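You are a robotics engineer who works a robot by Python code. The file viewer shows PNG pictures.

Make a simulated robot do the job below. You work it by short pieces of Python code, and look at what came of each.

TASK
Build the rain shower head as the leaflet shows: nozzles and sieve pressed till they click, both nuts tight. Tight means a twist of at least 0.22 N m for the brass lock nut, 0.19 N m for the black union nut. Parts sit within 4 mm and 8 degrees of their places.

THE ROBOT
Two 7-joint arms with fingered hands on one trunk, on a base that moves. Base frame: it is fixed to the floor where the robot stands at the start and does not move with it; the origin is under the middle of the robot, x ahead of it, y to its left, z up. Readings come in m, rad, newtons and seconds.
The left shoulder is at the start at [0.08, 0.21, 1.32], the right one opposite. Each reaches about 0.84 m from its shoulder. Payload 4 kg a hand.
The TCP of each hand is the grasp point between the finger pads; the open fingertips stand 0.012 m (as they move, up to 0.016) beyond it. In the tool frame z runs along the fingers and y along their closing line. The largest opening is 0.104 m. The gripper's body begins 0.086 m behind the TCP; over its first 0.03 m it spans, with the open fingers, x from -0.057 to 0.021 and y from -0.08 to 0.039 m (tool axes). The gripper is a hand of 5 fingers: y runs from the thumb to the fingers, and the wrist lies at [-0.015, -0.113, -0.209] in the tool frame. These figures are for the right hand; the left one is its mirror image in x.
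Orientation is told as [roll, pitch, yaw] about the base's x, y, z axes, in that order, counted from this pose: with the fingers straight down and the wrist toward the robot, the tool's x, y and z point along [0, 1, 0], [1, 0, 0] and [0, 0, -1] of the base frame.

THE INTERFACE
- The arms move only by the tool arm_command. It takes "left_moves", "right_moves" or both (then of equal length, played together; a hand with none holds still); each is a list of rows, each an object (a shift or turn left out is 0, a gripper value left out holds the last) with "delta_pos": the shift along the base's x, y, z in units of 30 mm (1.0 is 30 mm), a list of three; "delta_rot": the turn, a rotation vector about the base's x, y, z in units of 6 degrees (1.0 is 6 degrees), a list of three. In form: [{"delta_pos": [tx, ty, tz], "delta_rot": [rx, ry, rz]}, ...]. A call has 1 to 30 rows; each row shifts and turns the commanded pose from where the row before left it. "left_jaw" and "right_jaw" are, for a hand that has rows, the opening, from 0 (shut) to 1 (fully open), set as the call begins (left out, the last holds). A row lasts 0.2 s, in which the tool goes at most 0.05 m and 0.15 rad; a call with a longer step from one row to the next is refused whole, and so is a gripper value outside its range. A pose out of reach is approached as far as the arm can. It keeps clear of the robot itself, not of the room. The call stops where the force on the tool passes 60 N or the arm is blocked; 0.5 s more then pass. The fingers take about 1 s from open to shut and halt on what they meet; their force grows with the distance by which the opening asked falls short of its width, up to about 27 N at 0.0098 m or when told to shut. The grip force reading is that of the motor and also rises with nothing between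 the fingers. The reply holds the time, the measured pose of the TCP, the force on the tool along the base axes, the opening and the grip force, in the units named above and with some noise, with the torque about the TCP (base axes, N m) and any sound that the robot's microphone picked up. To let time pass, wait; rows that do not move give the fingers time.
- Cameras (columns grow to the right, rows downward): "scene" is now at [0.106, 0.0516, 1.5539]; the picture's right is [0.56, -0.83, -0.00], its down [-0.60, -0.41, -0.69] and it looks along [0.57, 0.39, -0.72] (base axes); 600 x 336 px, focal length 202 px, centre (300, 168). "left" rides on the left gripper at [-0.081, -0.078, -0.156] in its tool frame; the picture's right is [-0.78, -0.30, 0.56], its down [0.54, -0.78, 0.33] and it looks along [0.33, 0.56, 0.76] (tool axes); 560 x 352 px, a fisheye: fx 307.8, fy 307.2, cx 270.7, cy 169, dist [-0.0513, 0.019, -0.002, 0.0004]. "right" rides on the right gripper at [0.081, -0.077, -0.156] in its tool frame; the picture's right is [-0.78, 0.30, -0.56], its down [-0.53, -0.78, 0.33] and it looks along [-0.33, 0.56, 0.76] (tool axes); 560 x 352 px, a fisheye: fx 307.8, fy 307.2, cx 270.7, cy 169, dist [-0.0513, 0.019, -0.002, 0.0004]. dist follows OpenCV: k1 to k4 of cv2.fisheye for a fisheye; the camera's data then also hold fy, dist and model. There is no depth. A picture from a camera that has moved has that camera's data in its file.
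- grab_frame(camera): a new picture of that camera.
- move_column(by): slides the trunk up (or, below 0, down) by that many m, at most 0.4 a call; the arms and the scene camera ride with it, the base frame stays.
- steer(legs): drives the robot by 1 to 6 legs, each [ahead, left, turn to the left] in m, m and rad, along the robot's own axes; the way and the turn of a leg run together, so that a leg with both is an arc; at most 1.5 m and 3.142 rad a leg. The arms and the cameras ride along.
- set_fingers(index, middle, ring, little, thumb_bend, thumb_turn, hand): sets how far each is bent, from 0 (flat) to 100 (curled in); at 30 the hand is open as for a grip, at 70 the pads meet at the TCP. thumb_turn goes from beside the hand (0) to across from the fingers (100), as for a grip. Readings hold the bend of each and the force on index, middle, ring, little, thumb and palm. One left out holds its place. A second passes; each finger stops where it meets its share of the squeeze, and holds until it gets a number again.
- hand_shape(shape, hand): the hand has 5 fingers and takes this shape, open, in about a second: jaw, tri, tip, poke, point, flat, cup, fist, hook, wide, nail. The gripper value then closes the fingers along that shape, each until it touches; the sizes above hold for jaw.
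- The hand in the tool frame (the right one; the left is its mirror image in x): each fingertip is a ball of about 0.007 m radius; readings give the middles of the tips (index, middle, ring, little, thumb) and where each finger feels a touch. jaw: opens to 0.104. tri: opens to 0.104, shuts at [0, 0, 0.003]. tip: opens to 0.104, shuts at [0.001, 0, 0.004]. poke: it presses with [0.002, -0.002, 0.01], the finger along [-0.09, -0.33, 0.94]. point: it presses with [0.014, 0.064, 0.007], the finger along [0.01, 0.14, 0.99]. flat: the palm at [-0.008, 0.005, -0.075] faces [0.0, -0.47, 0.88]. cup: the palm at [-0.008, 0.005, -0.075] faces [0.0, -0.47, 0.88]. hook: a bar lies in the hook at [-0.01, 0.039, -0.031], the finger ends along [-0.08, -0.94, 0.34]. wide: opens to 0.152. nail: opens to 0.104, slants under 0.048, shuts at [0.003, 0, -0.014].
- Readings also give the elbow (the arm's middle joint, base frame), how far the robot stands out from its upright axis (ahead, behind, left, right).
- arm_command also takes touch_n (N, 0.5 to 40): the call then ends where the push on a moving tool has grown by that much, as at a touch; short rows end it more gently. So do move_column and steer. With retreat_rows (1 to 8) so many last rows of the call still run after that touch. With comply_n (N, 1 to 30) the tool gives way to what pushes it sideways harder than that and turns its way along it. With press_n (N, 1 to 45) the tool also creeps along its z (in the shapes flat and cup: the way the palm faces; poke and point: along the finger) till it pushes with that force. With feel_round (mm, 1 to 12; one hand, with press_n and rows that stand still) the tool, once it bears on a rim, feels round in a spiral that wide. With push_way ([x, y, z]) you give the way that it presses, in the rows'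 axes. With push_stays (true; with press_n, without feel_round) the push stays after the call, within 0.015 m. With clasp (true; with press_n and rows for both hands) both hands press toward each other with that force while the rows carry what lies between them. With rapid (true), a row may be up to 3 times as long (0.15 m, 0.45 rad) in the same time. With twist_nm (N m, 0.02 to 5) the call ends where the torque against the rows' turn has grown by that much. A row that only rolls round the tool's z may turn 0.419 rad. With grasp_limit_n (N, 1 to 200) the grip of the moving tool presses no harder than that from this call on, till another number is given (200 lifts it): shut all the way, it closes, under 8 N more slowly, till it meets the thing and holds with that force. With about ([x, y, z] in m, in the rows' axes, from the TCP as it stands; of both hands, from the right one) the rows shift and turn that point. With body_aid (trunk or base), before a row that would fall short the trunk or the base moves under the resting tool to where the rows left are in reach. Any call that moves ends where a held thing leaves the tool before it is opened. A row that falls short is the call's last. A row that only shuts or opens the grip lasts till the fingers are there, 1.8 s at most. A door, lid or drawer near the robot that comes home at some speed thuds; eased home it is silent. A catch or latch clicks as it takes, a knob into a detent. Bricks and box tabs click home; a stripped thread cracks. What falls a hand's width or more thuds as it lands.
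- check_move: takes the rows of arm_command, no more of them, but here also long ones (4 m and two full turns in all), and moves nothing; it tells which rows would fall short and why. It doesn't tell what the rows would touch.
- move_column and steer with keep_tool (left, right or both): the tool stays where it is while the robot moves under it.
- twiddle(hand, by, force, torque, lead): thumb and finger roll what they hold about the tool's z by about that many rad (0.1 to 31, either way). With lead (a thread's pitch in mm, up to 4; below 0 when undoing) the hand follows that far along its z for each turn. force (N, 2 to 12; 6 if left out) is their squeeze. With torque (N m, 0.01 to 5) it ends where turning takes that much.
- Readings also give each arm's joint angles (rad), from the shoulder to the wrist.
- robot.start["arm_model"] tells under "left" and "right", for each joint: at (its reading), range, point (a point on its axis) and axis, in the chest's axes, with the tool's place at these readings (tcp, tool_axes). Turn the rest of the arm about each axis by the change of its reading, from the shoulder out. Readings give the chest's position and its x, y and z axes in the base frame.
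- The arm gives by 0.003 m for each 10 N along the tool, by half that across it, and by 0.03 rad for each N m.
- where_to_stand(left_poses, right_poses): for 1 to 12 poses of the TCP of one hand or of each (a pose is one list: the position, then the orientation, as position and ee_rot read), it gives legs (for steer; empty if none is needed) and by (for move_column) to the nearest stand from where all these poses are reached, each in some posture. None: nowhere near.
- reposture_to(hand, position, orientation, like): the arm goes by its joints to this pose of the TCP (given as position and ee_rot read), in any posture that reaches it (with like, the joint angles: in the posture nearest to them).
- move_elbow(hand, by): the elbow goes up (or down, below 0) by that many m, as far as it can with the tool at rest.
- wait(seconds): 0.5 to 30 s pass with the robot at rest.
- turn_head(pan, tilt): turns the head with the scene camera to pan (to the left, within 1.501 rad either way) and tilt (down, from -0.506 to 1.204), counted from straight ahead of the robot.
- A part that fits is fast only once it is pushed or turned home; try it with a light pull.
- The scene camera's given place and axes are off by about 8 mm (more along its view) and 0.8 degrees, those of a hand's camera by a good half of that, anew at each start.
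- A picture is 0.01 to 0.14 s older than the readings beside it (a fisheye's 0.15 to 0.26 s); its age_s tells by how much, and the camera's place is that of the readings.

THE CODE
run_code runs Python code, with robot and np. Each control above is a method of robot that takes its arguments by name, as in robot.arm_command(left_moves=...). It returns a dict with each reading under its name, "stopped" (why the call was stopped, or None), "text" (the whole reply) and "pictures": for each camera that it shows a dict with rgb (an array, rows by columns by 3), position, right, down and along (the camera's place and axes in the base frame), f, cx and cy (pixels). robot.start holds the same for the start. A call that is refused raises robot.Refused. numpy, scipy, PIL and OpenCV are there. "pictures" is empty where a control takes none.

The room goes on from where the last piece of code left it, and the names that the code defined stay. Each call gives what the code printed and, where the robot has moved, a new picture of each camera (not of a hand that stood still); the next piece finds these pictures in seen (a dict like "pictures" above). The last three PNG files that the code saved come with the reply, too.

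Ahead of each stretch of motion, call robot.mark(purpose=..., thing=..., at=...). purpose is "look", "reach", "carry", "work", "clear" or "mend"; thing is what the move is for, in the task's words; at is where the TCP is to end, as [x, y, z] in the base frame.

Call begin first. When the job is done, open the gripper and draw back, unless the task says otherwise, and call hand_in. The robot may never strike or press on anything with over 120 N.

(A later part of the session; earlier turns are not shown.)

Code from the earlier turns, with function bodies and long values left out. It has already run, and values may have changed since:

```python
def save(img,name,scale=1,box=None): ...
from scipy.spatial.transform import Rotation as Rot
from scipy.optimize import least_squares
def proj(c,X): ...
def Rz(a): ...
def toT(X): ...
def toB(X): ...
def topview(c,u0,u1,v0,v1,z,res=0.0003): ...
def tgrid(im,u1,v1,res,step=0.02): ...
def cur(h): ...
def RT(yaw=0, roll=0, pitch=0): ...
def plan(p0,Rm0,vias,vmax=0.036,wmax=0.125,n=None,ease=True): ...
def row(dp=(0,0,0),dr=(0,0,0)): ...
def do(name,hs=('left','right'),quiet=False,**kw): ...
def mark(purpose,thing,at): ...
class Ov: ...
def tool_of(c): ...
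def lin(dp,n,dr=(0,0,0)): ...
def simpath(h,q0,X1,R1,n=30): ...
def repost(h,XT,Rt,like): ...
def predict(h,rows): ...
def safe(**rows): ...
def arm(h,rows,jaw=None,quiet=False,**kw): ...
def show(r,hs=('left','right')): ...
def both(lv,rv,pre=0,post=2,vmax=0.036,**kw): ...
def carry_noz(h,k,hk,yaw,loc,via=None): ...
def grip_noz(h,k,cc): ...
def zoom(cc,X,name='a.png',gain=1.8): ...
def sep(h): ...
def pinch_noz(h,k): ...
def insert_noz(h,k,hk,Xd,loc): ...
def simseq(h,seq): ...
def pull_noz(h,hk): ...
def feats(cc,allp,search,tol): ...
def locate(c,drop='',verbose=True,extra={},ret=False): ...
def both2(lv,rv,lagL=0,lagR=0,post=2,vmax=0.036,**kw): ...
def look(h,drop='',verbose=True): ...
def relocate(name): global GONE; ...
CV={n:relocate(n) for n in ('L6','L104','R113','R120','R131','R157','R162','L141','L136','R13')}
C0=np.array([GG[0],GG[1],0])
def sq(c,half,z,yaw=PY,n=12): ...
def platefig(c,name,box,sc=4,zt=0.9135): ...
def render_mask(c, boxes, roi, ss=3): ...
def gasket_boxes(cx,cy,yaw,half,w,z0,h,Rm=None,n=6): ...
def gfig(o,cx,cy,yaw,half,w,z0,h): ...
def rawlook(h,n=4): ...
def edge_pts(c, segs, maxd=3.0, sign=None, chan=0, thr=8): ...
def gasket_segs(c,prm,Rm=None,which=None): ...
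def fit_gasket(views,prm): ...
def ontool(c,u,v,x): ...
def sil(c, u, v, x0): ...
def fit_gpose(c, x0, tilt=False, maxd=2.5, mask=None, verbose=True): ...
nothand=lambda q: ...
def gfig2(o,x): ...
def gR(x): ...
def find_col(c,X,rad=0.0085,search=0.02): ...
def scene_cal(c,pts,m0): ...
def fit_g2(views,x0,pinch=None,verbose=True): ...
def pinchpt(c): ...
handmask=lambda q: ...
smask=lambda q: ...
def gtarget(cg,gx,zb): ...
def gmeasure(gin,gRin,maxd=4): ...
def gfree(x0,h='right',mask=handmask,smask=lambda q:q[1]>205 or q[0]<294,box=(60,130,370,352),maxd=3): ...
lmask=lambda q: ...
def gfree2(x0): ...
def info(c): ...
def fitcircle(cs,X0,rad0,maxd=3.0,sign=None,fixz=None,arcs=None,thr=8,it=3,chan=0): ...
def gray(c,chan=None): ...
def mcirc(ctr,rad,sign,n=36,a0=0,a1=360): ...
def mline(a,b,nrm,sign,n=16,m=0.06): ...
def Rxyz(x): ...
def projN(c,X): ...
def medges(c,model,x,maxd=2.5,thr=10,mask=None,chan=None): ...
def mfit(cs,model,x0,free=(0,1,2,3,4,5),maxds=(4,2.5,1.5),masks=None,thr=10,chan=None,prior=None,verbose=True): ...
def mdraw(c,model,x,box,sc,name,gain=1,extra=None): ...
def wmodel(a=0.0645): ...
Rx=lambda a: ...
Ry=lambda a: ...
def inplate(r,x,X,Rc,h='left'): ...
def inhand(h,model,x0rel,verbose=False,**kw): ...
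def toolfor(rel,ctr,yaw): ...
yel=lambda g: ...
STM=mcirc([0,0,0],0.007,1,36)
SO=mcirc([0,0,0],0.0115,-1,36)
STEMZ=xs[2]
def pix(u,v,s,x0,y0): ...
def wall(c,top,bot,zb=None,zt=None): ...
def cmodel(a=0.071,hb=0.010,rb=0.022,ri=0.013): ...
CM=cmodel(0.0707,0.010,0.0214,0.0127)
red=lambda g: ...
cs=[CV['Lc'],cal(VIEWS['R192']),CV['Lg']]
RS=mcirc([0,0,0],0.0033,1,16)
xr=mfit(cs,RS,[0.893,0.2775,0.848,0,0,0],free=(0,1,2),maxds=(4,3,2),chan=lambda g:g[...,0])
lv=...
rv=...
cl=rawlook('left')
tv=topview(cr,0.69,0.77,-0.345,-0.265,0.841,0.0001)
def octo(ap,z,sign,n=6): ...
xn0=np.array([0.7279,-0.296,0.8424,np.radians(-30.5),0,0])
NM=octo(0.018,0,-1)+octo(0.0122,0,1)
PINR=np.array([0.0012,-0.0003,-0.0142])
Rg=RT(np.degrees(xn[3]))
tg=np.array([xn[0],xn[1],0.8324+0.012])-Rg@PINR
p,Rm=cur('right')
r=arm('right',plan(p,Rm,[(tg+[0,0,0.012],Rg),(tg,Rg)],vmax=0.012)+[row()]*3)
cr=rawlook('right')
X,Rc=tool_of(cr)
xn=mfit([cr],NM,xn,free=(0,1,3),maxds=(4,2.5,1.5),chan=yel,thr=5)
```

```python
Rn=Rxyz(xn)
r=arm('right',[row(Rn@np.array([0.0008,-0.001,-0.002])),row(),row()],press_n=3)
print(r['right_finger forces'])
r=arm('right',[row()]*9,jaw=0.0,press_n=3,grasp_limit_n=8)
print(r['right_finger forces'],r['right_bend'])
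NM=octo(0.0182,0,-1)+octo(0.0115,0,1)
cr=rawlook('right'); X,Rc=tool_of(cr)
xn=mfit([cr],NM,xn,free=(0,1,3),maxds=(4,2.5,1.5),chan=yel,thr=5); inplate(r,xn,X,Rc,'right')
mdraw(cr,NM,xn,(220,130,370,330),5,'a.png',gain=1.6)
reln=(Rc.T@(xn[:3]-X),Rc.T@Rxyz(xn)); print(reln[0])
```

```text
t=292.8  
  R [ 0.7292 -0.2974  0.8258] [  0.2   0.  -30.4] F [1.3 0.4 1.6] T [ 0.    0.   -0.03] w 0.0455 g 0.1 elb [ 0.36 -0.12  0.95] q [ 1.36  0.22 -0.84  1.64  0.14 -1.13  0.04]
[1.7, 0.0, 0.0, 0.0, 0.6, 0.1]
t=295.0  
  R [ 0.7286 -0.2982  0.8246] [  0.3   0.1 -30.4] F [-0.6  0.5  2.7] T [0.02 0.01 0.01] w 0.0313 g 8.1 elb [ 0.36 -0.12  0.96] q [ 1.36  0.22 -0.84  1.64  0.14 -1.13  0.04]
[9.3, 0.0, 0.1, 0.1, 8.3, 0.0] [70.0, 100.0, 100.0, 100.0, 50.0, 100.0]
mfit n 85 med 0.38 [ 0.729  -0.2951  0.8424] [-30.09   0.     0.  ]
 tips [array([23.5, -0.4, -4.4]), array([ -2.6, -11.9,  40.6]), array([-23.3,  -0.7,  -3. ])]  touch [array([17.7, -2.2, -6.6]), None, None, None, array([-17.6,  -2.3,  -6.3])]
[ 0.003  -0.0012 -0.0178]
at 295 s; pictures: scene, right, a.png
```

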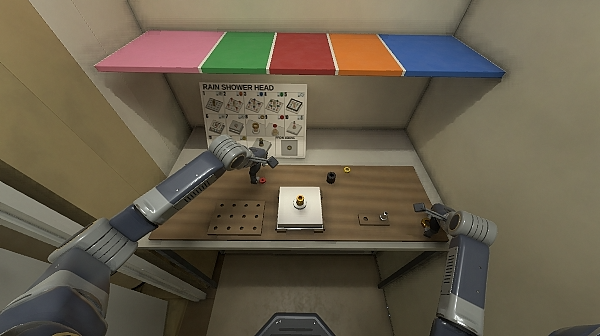

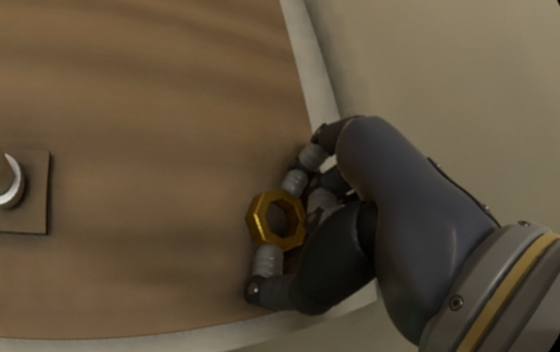

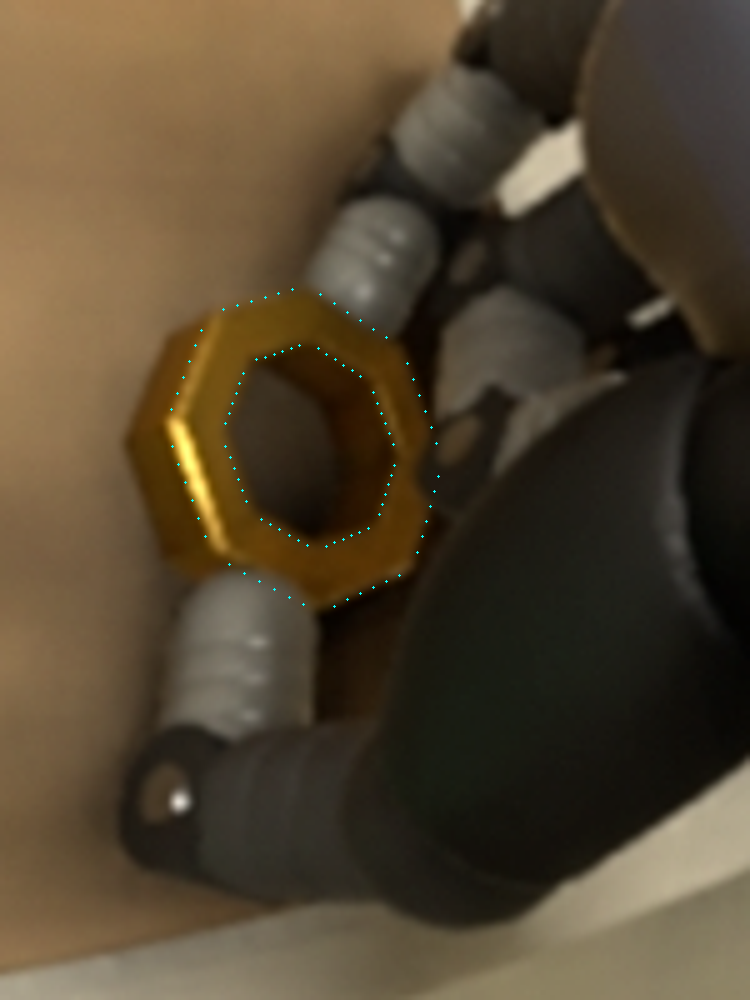

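```python
cl=rawlook('left')
R0c=lambda g:g[...,0]
xr=mfit([cl],RS,[0.893,0.279,0.8463,0,0,0],free=(0,1),maxds=(5,3,2),chan=R0c)
print(fitcircle([cl],xr[:3],0.011,sign=-1,maxd=2,chan=red,fixz=0.8463))
RD=mcirc([0,0,0],0.011,-1,24)+RS
mdraw(CV['Lc'],RD+mcirc([0,0,-0.007],0.011,0,24)+mcirc([0,0,-0.014],0.0065,0,16),np.array([0.893,0.2802,0.8463,0,0,0]),(461,85,505,129),14,'b.png')
mark('reach','red restrictor',np.array([xr[0],xr[1],0.8465]))
r=do('hand_shape',hs=['left'],shape='tip',hand='left')
p,Rm=cur('left'); Rg=RT(-20)
PINT=np.array([-0.0005,0.0,0.0035])
tg=np.array([xr[0],xr[1],0.8425+0.011])-Rg@PINT
r=arm('left',plan(p,Rm,[(tg+[0,0,0.015],Rg),(tg,Rg)],vmax=0.02)+[row()]*3,jaw=0.33,grasp_limit_n=6)
cl=rawlook('left'); X,Rc=tool_of(cl)
xr=mfit([cl],RS,xr,free=(0,1),maxds=(5,3,2),chan=R0c); inplate(r,xr,X,Rc)
mdraw(cl,RD,xr,(220,150,350,290),7,'a.png')
```

```text
mfit n 16 med 0.58 [0.8926 0.2788 0.8463] [0. 0. 0.]
(array([0.8925, 0.2788, 0.8463, 0.0115]), 69, np.float64(0.13418265101727261))
t=295.9  
  L [0.8752 0.2748 0.9105] [  0.1   0.1 -12.1] F [-0.9  0.4 -0.6] T [0.03 0.01 0.01] w 0.0976 g 0.0 elb [0.55 0.52 1.08] q [ 0.65  0.96 -1.35  1.46  0.61 -1.12  0.54]
t=298.1  
  L [0.8924 0.2794 0.8573] [  0.2  -0.1 -19.9] F [ 0.2 -0.1 -0.3] T [-0.01 -0.01  0.04] w 0.0304 g 0.0 elb [0.55 0.51 1.07] q [ 0.64  0.92 -1.38  1.27  0.72 -0.9   0.3 ]
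mfit n 15 med 0.84 [0.8933 0.279  0.8463] [0. 0. 0.]
 tips [array([21.9, -7.9,  5.2]), array([-1.3, 10.1, 57.4]), array([-24.9,   8.9,   6.3])]  touch []
at 298 s; pictures: scene, left, b.png, a.png
```

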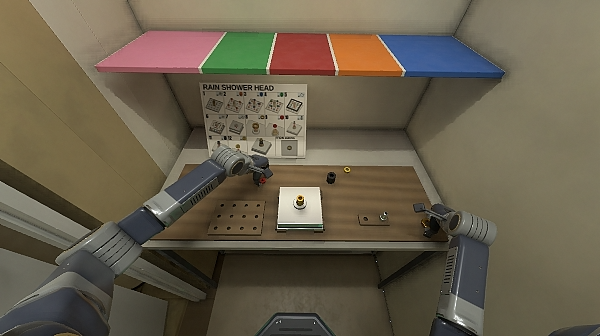

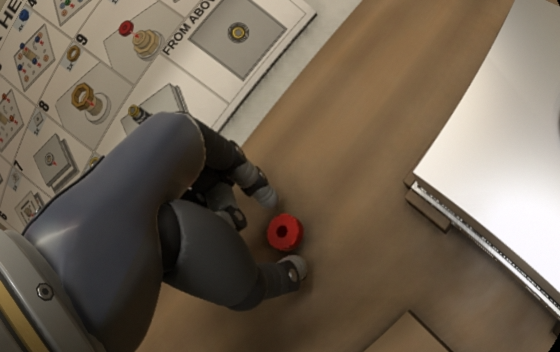

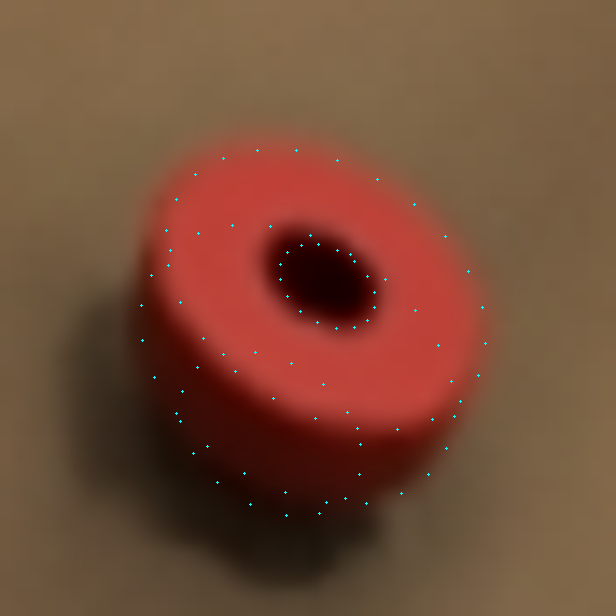

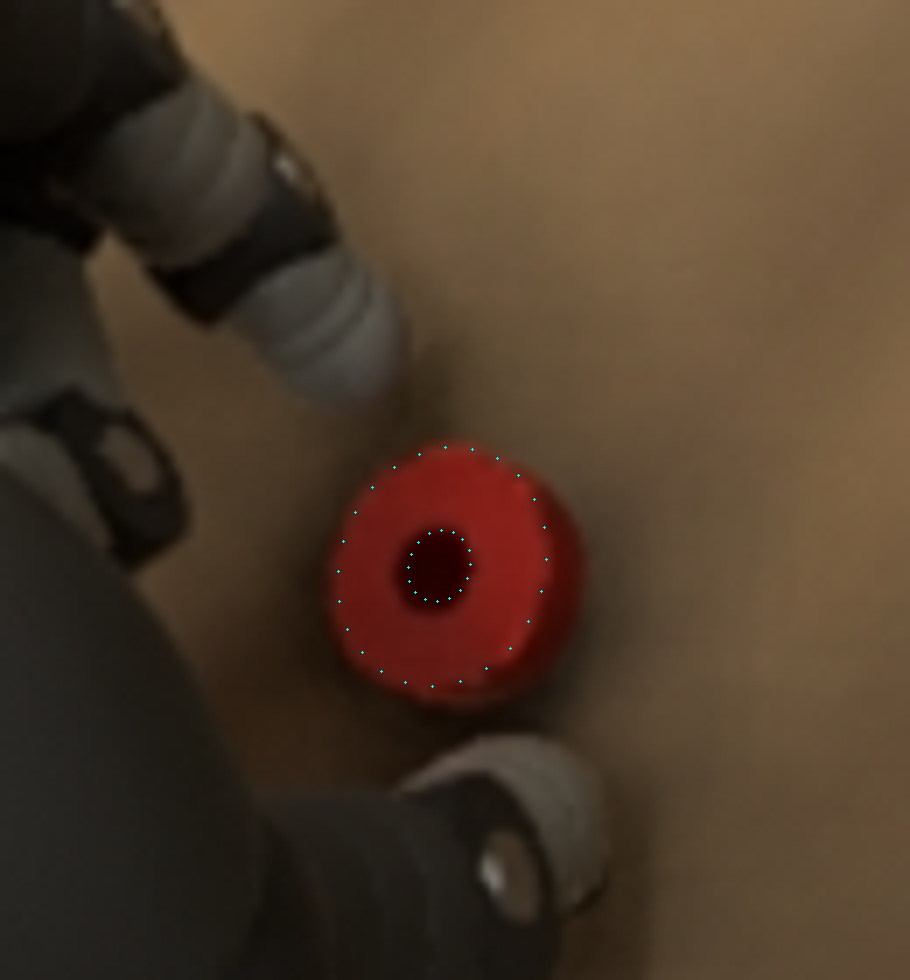

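```python
RS=mcirc([0,0,0],0.004,1,16); RD=mcirc([0,0,0],0.0115,-1,24)+RS
r=arm('left',lin((0.001,-0.0004,-0.0088),3)+[row()]*2)
print(r['left_finger forces'])
cl=rawlook('left'); X,Rc=tool_of(cl)
xr=mfit([cl],RS,xr,free=(0,1),maxds=(5,3,2),chan=R0c); inplate(r,xr,X,Rc)
r=arm('left',[row()]*7,jaw=0.0,grasp_limit_n=6)
print(r['left_finger forces'])
cl=rawlook('left'); X,Rc=tool_of(cl)
xr=mfit([cl],RS,xr,free=(0,1),maxds=(5,3,2),chan=R0c); inplate(r,xr,X,Rc)
mdraw(cl,RD,xr,(220,150,350,290),7,'a.png')
relr=(Rc.T@(xr[:3]-X),Rc.T@Rxyz(xr)); print(relr[0])
```

```text
t=299.2  
  L [0.8932 0.2781 0.8475] [  0.2  -0.1 -19.9] F [ 0.5 -0.  -1.1] T [ 0.01 -0.   -0.03] w 0.0334 g 0.0 elb [0.54 0.51 1.06] q [ 0.62  0.91 -1.38  1.24  0.71 -0.88  0.29]
[0.1, 0.0, 0.1, 0.0, 0.0, 0.0]
mfit n 16 med 0.11 [0.8915 0.2785 0.8463] [0. 0. 0.]
 tips [array([24.5, -8.7, -4.6]), array([ 1.3,  9.3, 47.6]), array([-21.8,   8.5,  -1.9])]  touch []
t=301.8  
  L [0.8933 0.2782 0.8478] [  0.2  -0.1 -19.9] F [-0.  -0.3 -0.1] T [ 0.01 -0.02 -0.02] w 0.015 g 6.5 elb [0.54 0.51 1.06] q [ 0.62  0.91 -1.38  1.24  0.71 -0.88  0.29]
[5.8, 0.0, 0.1, 0.0, 5.7, 0.0]
mfit n 16 med 0.05 [0.8895 0.2793 0.8463] [0. 0. 0.]
 tips [array([17. , -5.7, -3.1]), array([ 3.8,  6.7, 60. ]), array([-14.3,   5. ,  -1.5])]  touch [array([11.8, -5.6, -4.1]), None, None, None, array([-8.2,  3.6, -1.1])]
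[-0.0002 -0.0039  0.0015]
at 302 s; pictures: scene, left, a.png
```

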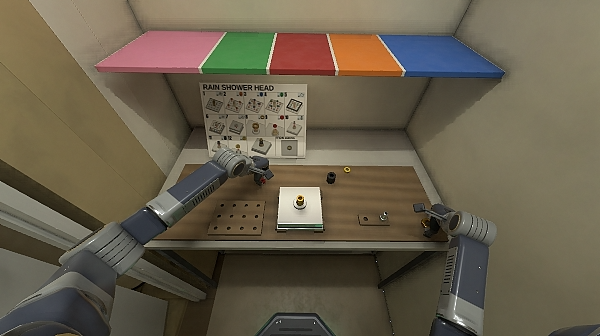

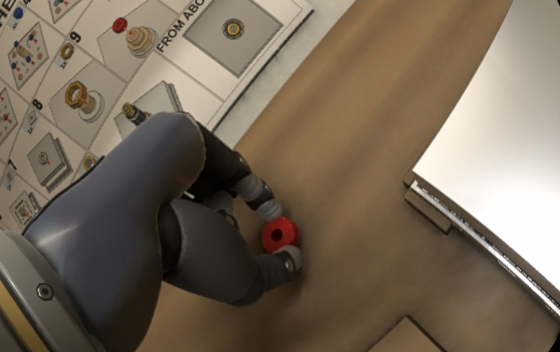

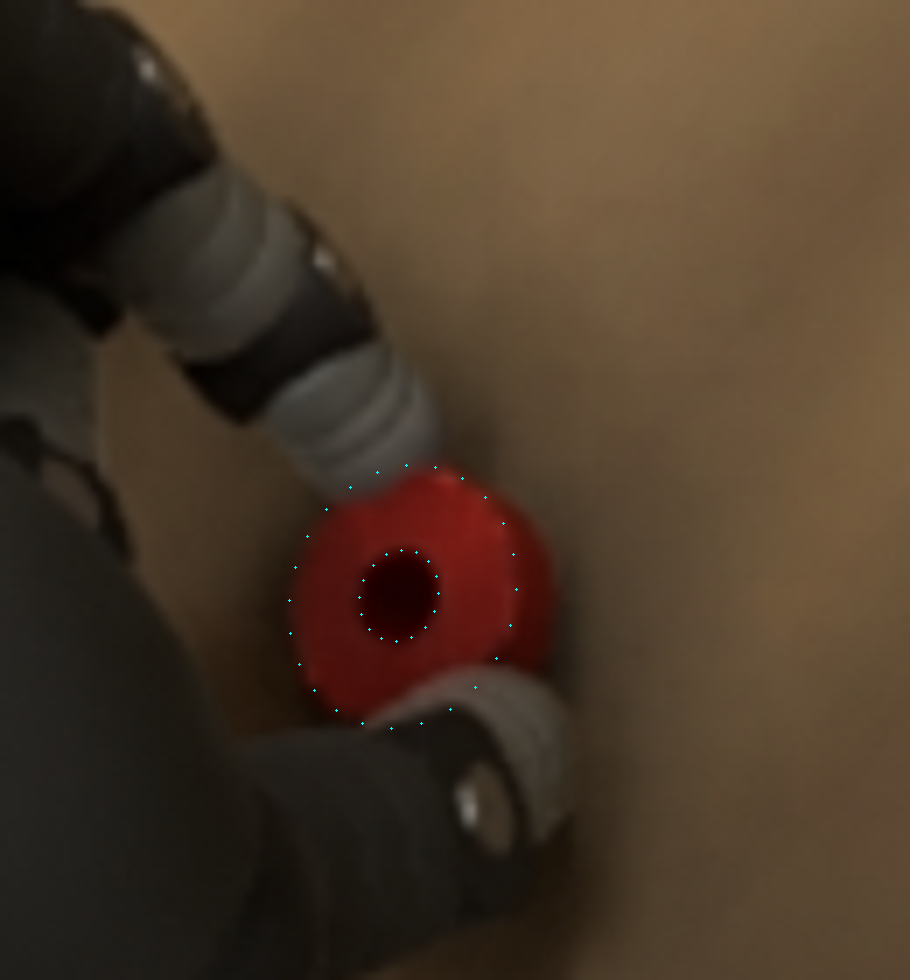

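```python
mark('carry','brass lock nut',np.array([C0[0],C0[1],0.905]))
r=do('move_elbow',hs=['right'],hand='right',by=0.025)
pl,Rl=cur('left'); pr,Rr=cur('right')
LWR=Rz(np.radians(-20))@Rx(-15)@RT(0)
lv=[(pl+[0,0,0.012],Rl),(pl+[-0.02,0.025,0.045],Rl),(np.array([0.805,0.385,0.905]),LWR)]
RN=RT(35)
tg=np.array([C0[0],C0[1],0.913+0.011+0.008])-RN@reln[0]
print(tg)
rv=[(pr+[0,0,0.012],Rr),(pr+[0.005,0.02,0.06],RT(-26)),(np.array([0.76,-0.13,0.925]),RT(0)),(tg+[-0.001,-0.035,0.008],RT(32)),(tg,RN)]
r=both2(lv,rv,post=3,vmax=0.036)
cr=rawlook('right'); cl=rawlook('left')
print(r['left_finger forces'],r['right_finger forces'])
save(cr['rgb'],'a.png',2); save(cl['rgb'],'b.png',2)
```

```text
t=303.0  
  R [ 0.7286 -0.2981  0.8245] [  0.2   0.  -30.4] F [-0.4  0.5  3. ] T [ 0.06 -0.01  0.01] w 0.0317 g 7.8 elb [ 0.33 -0.18  0.97] q [ 1.68  0.42 -1.36  1.64  0.24 -1.09  0.29]
[0.777  0.1322 0.9142]
t=306.6  
  L [0.8055 0.3849 0.906 ] [-15.5  -0.2 -20.3] F [-0.4  0.9 -0.7] T [ 0.01 -0.03 -0.02] w 0.0151 g 6.3 elb [0.44 0.57 1.06] q [ 1.18  0.88 -1.38  1.53  1.19 -1.07 -0.1 ]
  R [0.7754 0.1334 0.9124] [-0.2  0.2 34.5] F [0.3 0.2 0. ] T [0. 0. 0.] w 0.0312 g 8.3 elb [ 0.53 -0.18  1.03] q [ 0.51  0.75 -1.3   1.7   0.53 -1.24  0.35]
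[5.5, 0.0, 0.0, 0.0, 5.4, 0.0] [7.4, 0.0, 0.0, 0.0, 7.5, 0.1]
at 307 s; pictures: scene, right, left, a.png, b.png
```

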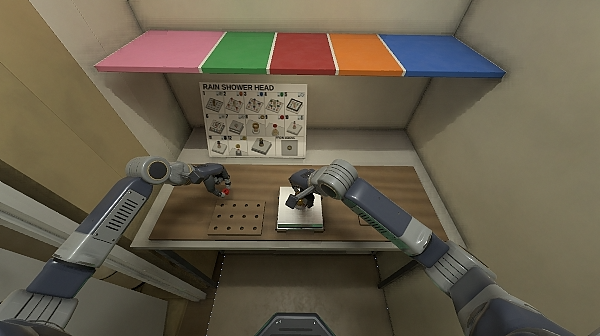

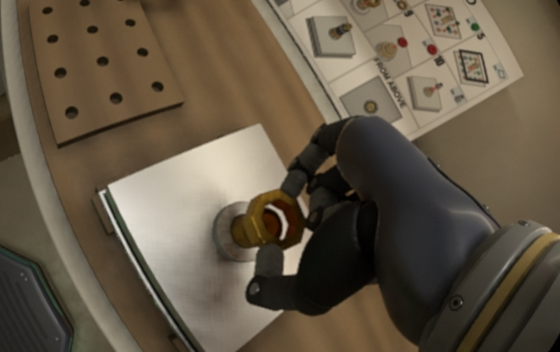

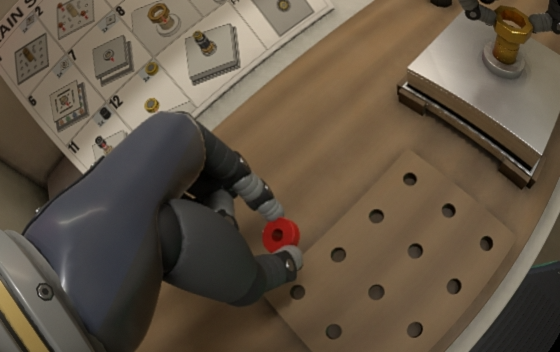

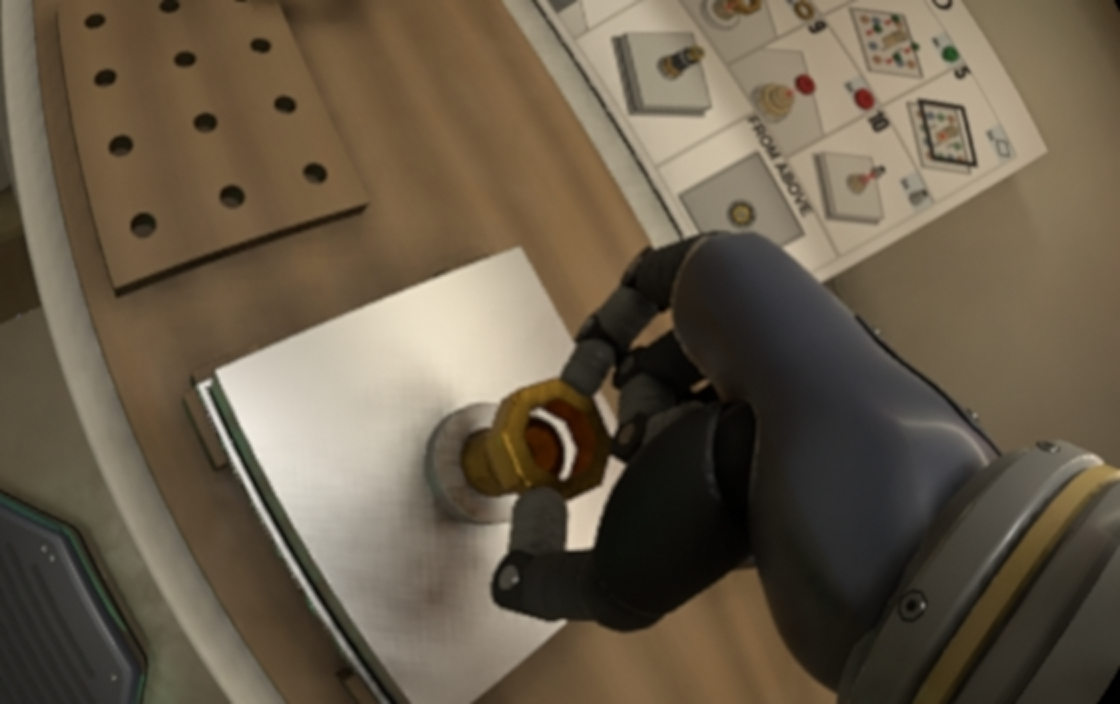

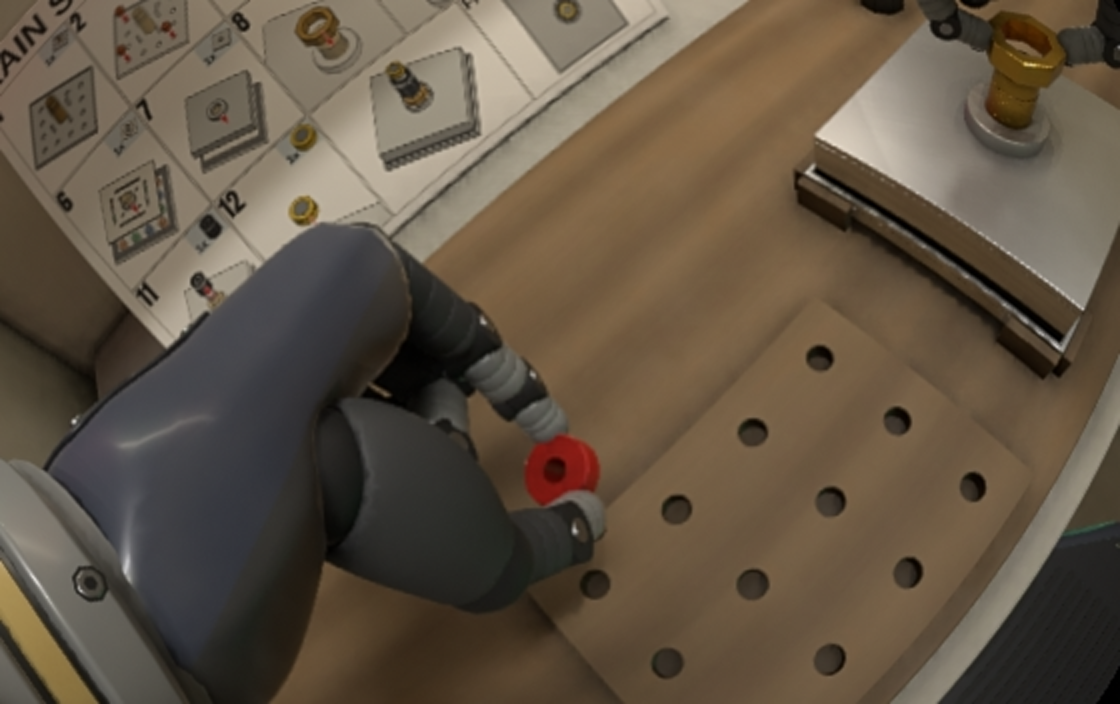

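```python
cr=rawlook('right',8); cl=look('left'); CV['Rn2']=cr; CV['Ln2']=cl
xcv=mfit([cr],CM,[0.7738,0.1345,0.8755,np.radians(1.2),0,0],maxds=(5,2.5,1.5),thr=6)
xcl=mfit([cl],CM,[0.7738,0.1345,0.8755,np.radians(1.2),0,0],maxds=(5,2.5,1.5),thr=6)
X,Rc=tool_of(cr)
Rw=Rc@reln[1]; e=Rot.from_matrix(Rw).as_euler('xyz')
xn=mfit([cr],NM,[*(X+Rc@reln[0]),e[2],e[0],e[1]],free=(0,1,3),maxds=(3,2,1.5),chan=yel,thr=4)
xa=mfit([cr],mcirc([0,0,0],0.0113,1,24,-110,30),[0.7738,0.1345,STEMZ,0,0,0],free=(0,1),maxds=(4,2))
mdraw(cr,NM,xn,(205,180,315,270),10,'a.png',gain=1.8,extra=[(STM+SO,xa,(255,0,0)),(CM,xcv,(0,255,0))])
mdraw(cl,NM+octo(0.0182,-0.011,0),xn,(470,0,560,85),11,'b.png',gain=1.3,extra=[(STM+SO+mcirc([0,0,-0.027],0.012,0),np.array([0.7743,0.1337,STEMZ,0,0,0]),(255,0,0)),(CM,xcl,(0,255,0))])
```

```text
locate 11 rms 0.31 [ 0.9  0.9 -2.5] [-0.12 -0.09  0.06]
mfit n 106 med 0.11 [0.7741 0.1351 0.8745] [1.36 0.33 0.04]
mfit n 118 med 0.11 [0.7738 0.1364 0.875 ] [ 0.97 -0.37  0.2 ]
mfit n 38 med 0.53 [0.77   0.1348 0.9302] [35.19 -0.46  0.17]
mfit n 18 med 0.11 [0.7732 0.1342 0.9131] [0. 0. 0.]
at 307 s; pictures: a.png, b.png
```

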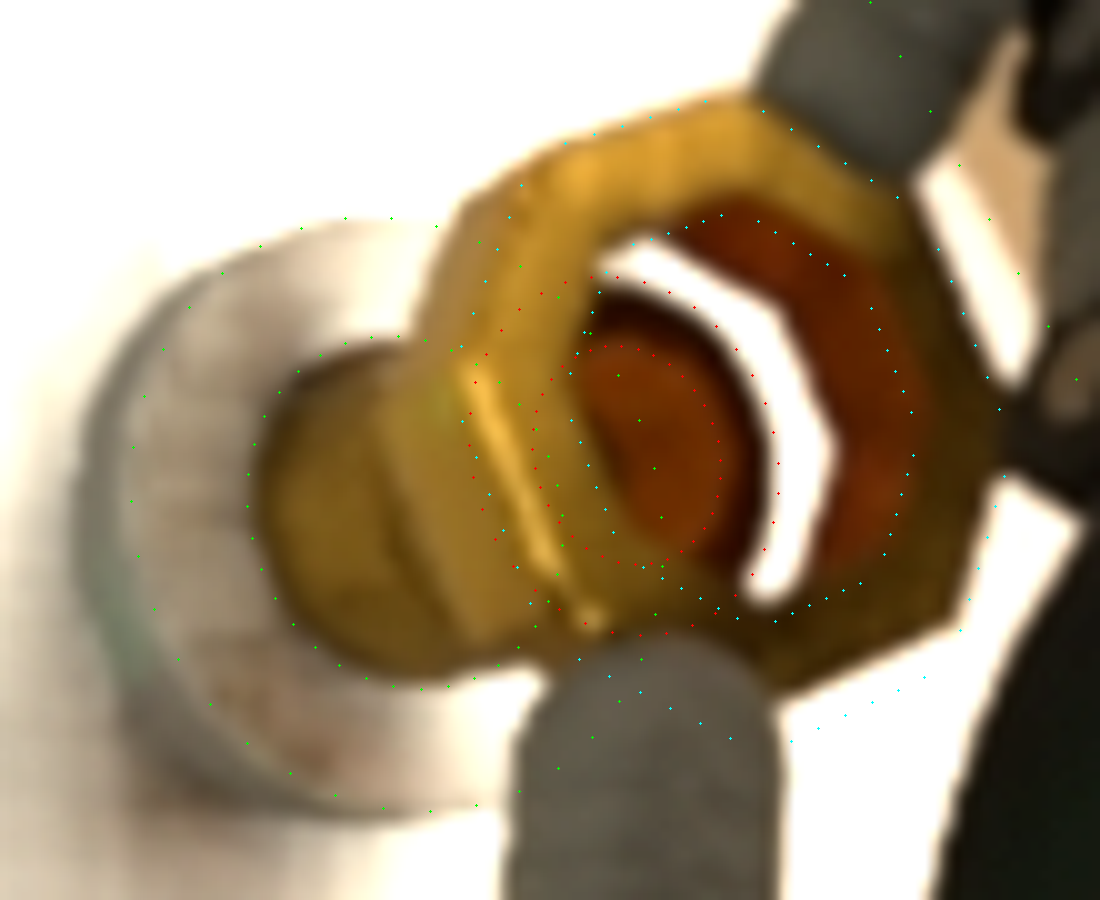

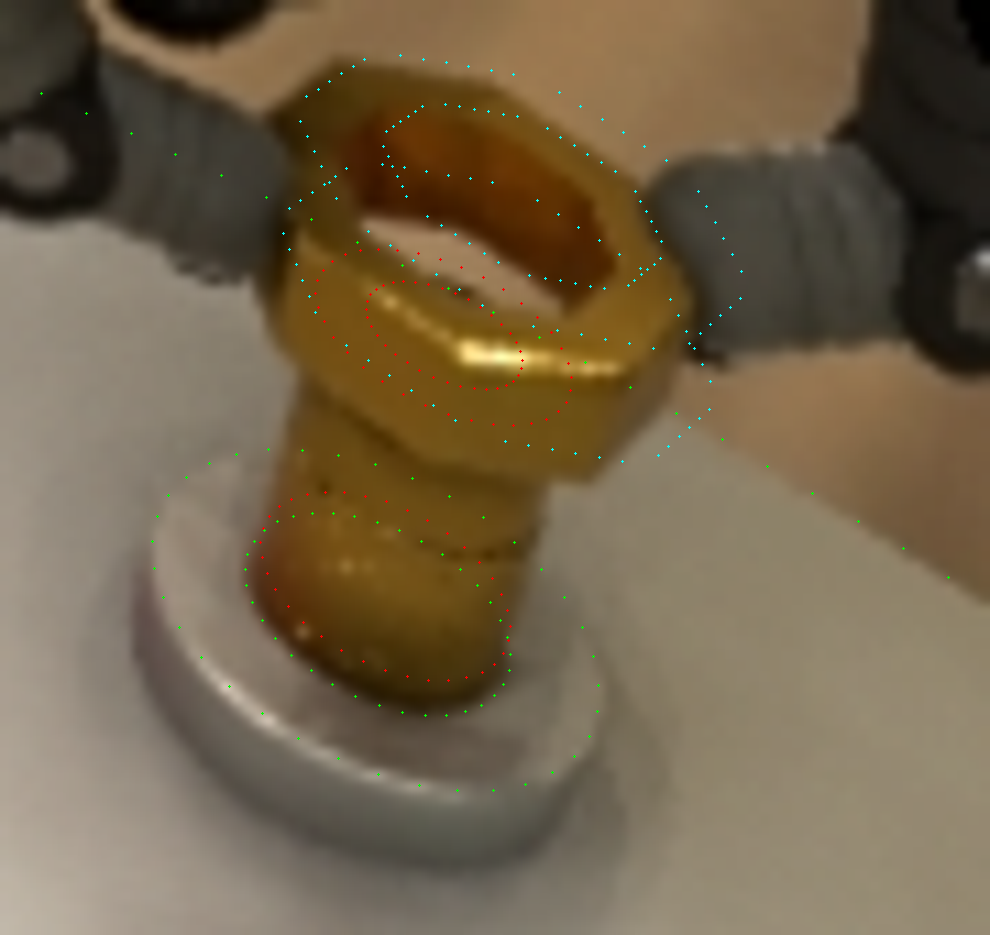

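```python
def shifted(c,xobs,xref):
    """move camera so that the observed pose xobs becomes xref"""
    Q=Rxyz(xref)@Rxyz(xobs).T; d=dict(c)
    d['position']=toB(xref[:3]+Q@(toT(np.array(c['position']))-xobs[:3]))
    for k in ('right','down','along'): d[k]=toB(Q@toT(np.array(c[k])))
    return d
COV=np.array([0.7741,0.1351,0.8748,np.radians(1.2),0,0])
def oncover(h,n=6,verbose=False):
    c=rawlook(h,n); x=mfit([c],CM,COV,free=(0,1,2,3),maxds=(6,3,1.5),thr=6,verbose=verbose)
    return shifted(c,x,COV),COV[:3]-x[:3]
cr2,dr_=oncover('right',8,True); cl2,dl_=oncover('left',8,True)
ob=[(cr2,pix(u,v,10,205,180),a,0) for u,v,a in [(750,92,57.5),(1005,420,-32.5),(960,625,-77.5),(780,695,237.5),(590,630,192.5),(462,370,147.5),(560,148,102.5)]]
ob+=[(cr2,pix(u,v,10,205,180),a,1) for u,v,a in [(378,415,147.5),(478,640,192.5),(462,205,102.5)]]
ob+=[(cl2,pix(u,v,11,470,0),a,0) for u,v,a in [(340,57,-32.5),(490,85,-77.5),(645,192,237.5),(695,305,192.5),(625,375,147.5),(465,362,102.5),(272,120,12.5)]]
ob+=[(cl2,pix(u,v,11,470,0),a,1) for u,v,a in [(588,482,147.5),(425,468,102.5),(280,355,57.5)]]
def res(y):
    Rm=Rxyz(y); out=[]
    for c,q,a,b in ob:
        a=np.radians(a-35); out+=list(np.ravel(proj(c,toB(y[:3]+Rm@np.array([y[6]*np.cos(a),y[6]*np.sin(a),-y[7]*b]))))-q)
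    return out
s=least_squares(res,[0.773,0.134,0.93,np.radians(35),0,0,0.0197,0.011],x_scale=[.001]*3+[.01]*3+[.001]*2)
print(s.x[:3],np.degrees(s.x[3:6]),s.x[6:],np.std(s.fun)); xn=s.x[:6]
xa=mfit([cr2],mcirc([0,0,0],0.0113,1,24,-100,20),[0.7738,0.1345,STEMZ,0,0,0],free=(0,1),maxds=(4,2))
print('nut bottom centre',xn[:3]+Rxyz(xn)@[0,0,-s.x[7]], 'normal',Rxyz(xn)[:,2])
X,Rc=tool_of(cr2); print(X,Rc.T@(xn[:3]-X))
mdraw(cr2,NM,xn,(205,180,315,270),10,'a.png',gain=1.8,extra=[(STM+SO,xa,(255,0,0))])
mdraw(cl2,NM+octo(0.0182,-s.x[7],0),xn,(470,0,560,85),11,'b.png',gain=1.3,extra=[(SO+mcirc([0,0,-0.027],0.012,0),xa,(255,0,0))])
```

```text
mfit n 104 med 0.11 [0.7742 0.1352 0.8745] [1.3 0.  0. ]
mfit n 120 med 0.15 [0.7726 0.1355 0.8768] [1.08 0.   0.  ]
[0.7736 0.135  0.9277] [36.1412 -3.4576 -0.6312] [0.0189 0.0119] 0.7622129322983893
mfit n 19 med 0.11 [0.7734 0.1341 0.9131] [0. 0. 0.]
nut bottom centre [0.7741 0.1344 0.9158] normal [-0.0445  0.0422  0.9981]
[0.7753 0.1333 0.9127] [ 0.0023 -0.0005 -0.015 ]
at 307 s; pictures: a.png, b.png
```

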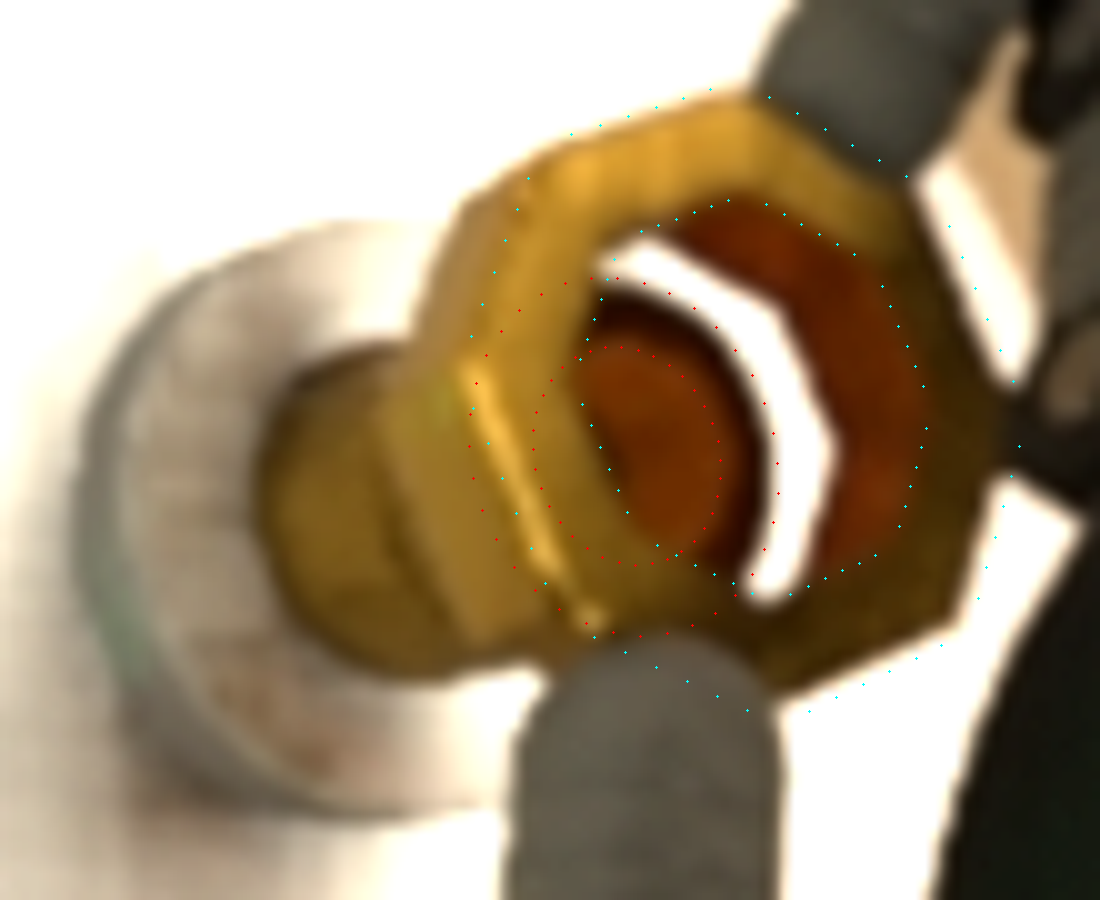

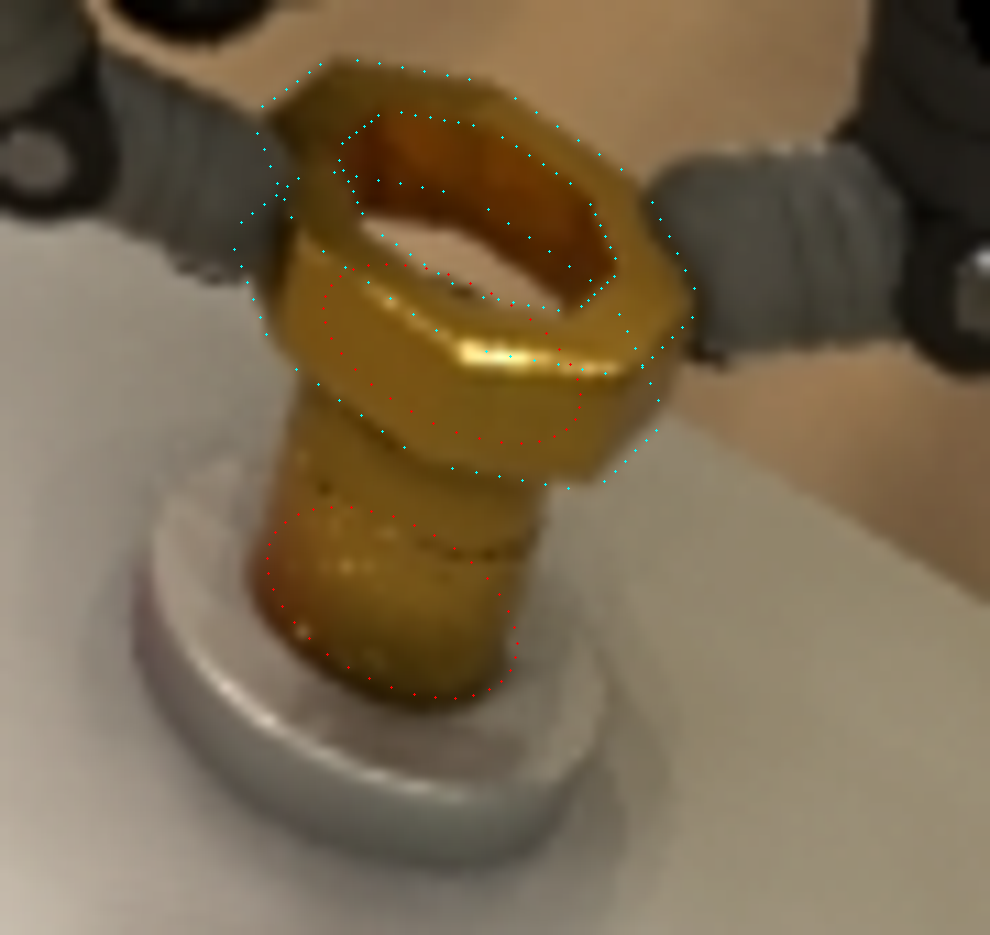

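```python
def prism_vis(c,x,ao,ai,H,n=8,ns=7):
    """visible edge samples of a hollow n-gon prism (top at z=0)"""
    Rm=Rxyz(x); cp=Rm.T@(toT(np.array(c['position']))-x[:3])
    N=np.array([[np.cos(k*2*np.pi/n),np.sin(k*2*np.pi/n)] for k in range(n)])
    def inside(P):
        rr=(P[:,:2]@N.T).max(1); return (rr<ao-2e-4)&(rr>ai+2e-4)&(P[:,2]<-2e-4)&(P[:,2]>-H+2e-4)
    m=[]
    for ap,sg in ((ao,1),(ai,-1)):
        for z in (0,-H):
            for k in range(n):
                Q=Rz(k*2*np.pi/n); hw=ap*np.tan(np.pi/n)
                facing=(cp[:2]@N[k]-ap)*sg>0
                if z==0 and facing: continue   # crease, bevelled: skip
                if z<0 and not facing: continue
                for e in mline(Q@[ap,-hw,z],Q@[ap,hw,z],Q@[1,0,0],0,ns,0.15):
                    d=cp-e[0]; d/=np.linalg.norm(d)
                    if not inside(e[0]+d*np.linspace(0.0005,0.05,100)[:,None]).any(): m.append(e)
    return m
blue=lambda g:g[...,2]+0.5*g[...,0]
for ao,ai,H in [(0.0175,0.0115,0.010),(0.0175,0.012,0.011),(0.018,0.012,0.010),(0.0175,0.012,0.010),(0.017,0.0115,0.010)]:
    mo={0:prism_vis(cr2,xn,ao,ai,H),1:prism_vis(cl2,xn,ao,ai,H)}
    print(ao,ai,H,end=' '); y=mfit([cr2,cl2],mo,xn,maxds=(2.5,1.5),chan=blue,thr=10)
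```

```text
0.0175 0.0115 0.01 mfit n 177 med 0.40 [0.7732 0.1353 0.9275] [35.57 -4.28  1.04]
0.0175 0.012 0.011 mfit n 177 med 0.36 [0.7737 0.1351 0.9272] [36.09 -3.64  1.36]
0.018 0.012 0.01 mfit n 168 med 0.34 [0.7742 0.1352 0.9264] [35.68 -2.91  2.94]
0.0175 0.012 0.01 mfit n 159 med 0.49 [0.773  0.1353 0.928 ] [35.83 -2.08  2.43]
0.017 0.0115 0.01 mfit n 160 med 0.64 [0.773  0.1354 0.9279] [34.61 -4.11  1.39]
at 307 s; pictures: none, as the robot has not moved
```

```python
xn=np.array([0.7736,0.1351,0.9273,np.radians(36),np.radians(-3.2),np.radians(0.5)])
X,Rc=tool_of(cr2)
w=Rxyz(xn)[:,0]*np.radians(2.7)
bot=xn[:3]+Rxyz(xn)@[0,0,-0.0105]
dp=np.cross(w,X-bot)+np.array([0.7735-bot[0],0.1341-bot[1],0])
print(bot,dp)
r=arm('right',[row(dp,w),row()]+lin((0,0,-0.014),8)+[row()]*2,touch_n=2.0)
print(r['right_finger forces'],[l for l in r['text'].split('\n') if 'heard' in l])
cr2,dr_=oncover('right',6); cl2,dl_=oncover('left',6); print(tool_of(cr2)[0])
save(np.clip(cr2['rgb']*1.6,0,255).astype(np.uint8),'a.png',9,(205,180,315,270)); save(cl2['rgb'],'b.png',11,(470,0,560,85))
```

```text
[0.7739 0.1346 0.9168] [-0.0005 -0.0003 -0.0001]
t=309.8  
  R [0.7752 0.1329 0.9   ] [ 2.6  0.1 34.6] F [-0.1 -0.4 -0.2] T [ 0.   -0.02  0.01] w 0.0312 g 8.1 elb [ 0.53 -0.19  1.02] q [ 0.55  0.73 -1.32  1.67  0.57 -1.18  0.32]
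[7.5, 0.0, 0.1, 0.0, 7.5, 0.0] []
[0.7754 0.1328 0.8994]
at 310 s; pictures: scene, right, a.png, b.png
```

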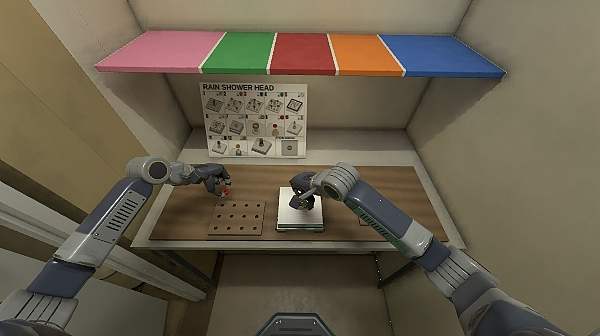

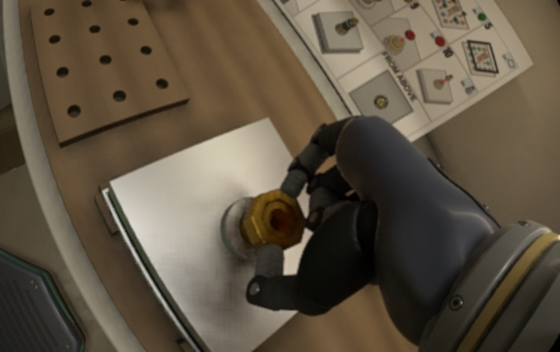

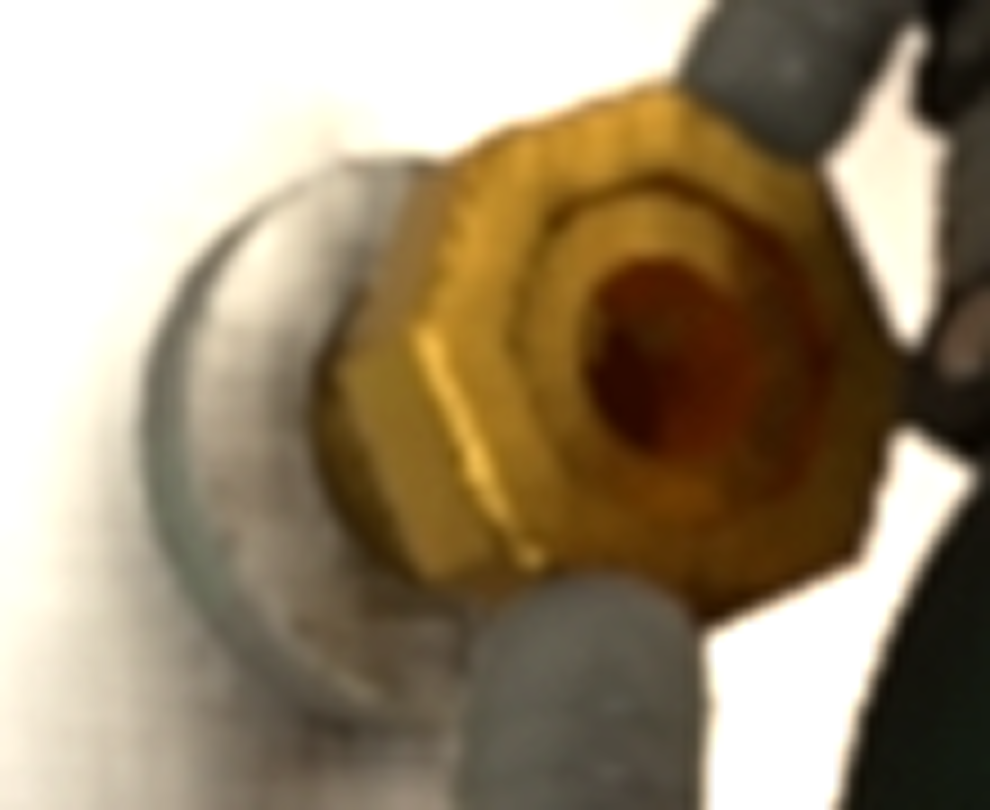

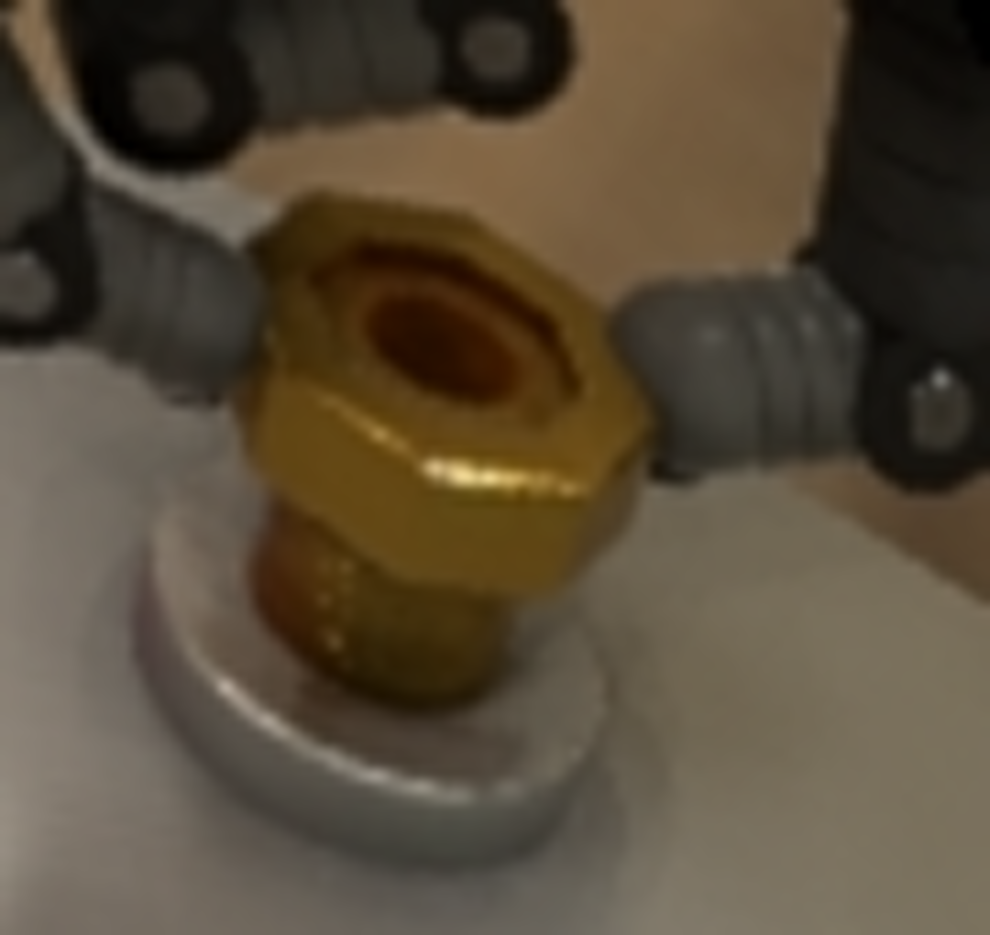

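```python
r=arm('right',lin((0,0,-0.012),8)+[row()]*2,touch_n=2.0)
print(r['right_finger forces'],r.get('right_mean force'),[l for l in r['text'].split('\n') if 'heard' in l])
cr2,dr_=oncover('right',6); cl2,dl_=oncover('left',6); print(tool_of(cr2)[0])
save(np.clip(cr2['rgb']*1.6,0,255).astype(np.uint8),'a.png',9,(205,180,315,270)); save(cl2['rgb'],'b.png',11,(470,0,560,85))
```

```text
t=312.0  
  R [0.7749 0.1345 0.8886] [ 2.6  0.1 34.5] F [-0.3 -0.6 -0.4] T [0.04 0.01 0.01] w 0.0312 g 8.2 elb [ 0.52 -0.18  1.02] q [ 0.56  0.7  -1.33  1.65  0.55 -1.15  0.31]
[7.9, 0.1, 0.0, 0.1, 7.9, 0.0] [0.32, -0.35, -0.4] []
[0.7748 0.1331 0.8882]
at 312 s; pictures: scene, right, a.png, b.png
```

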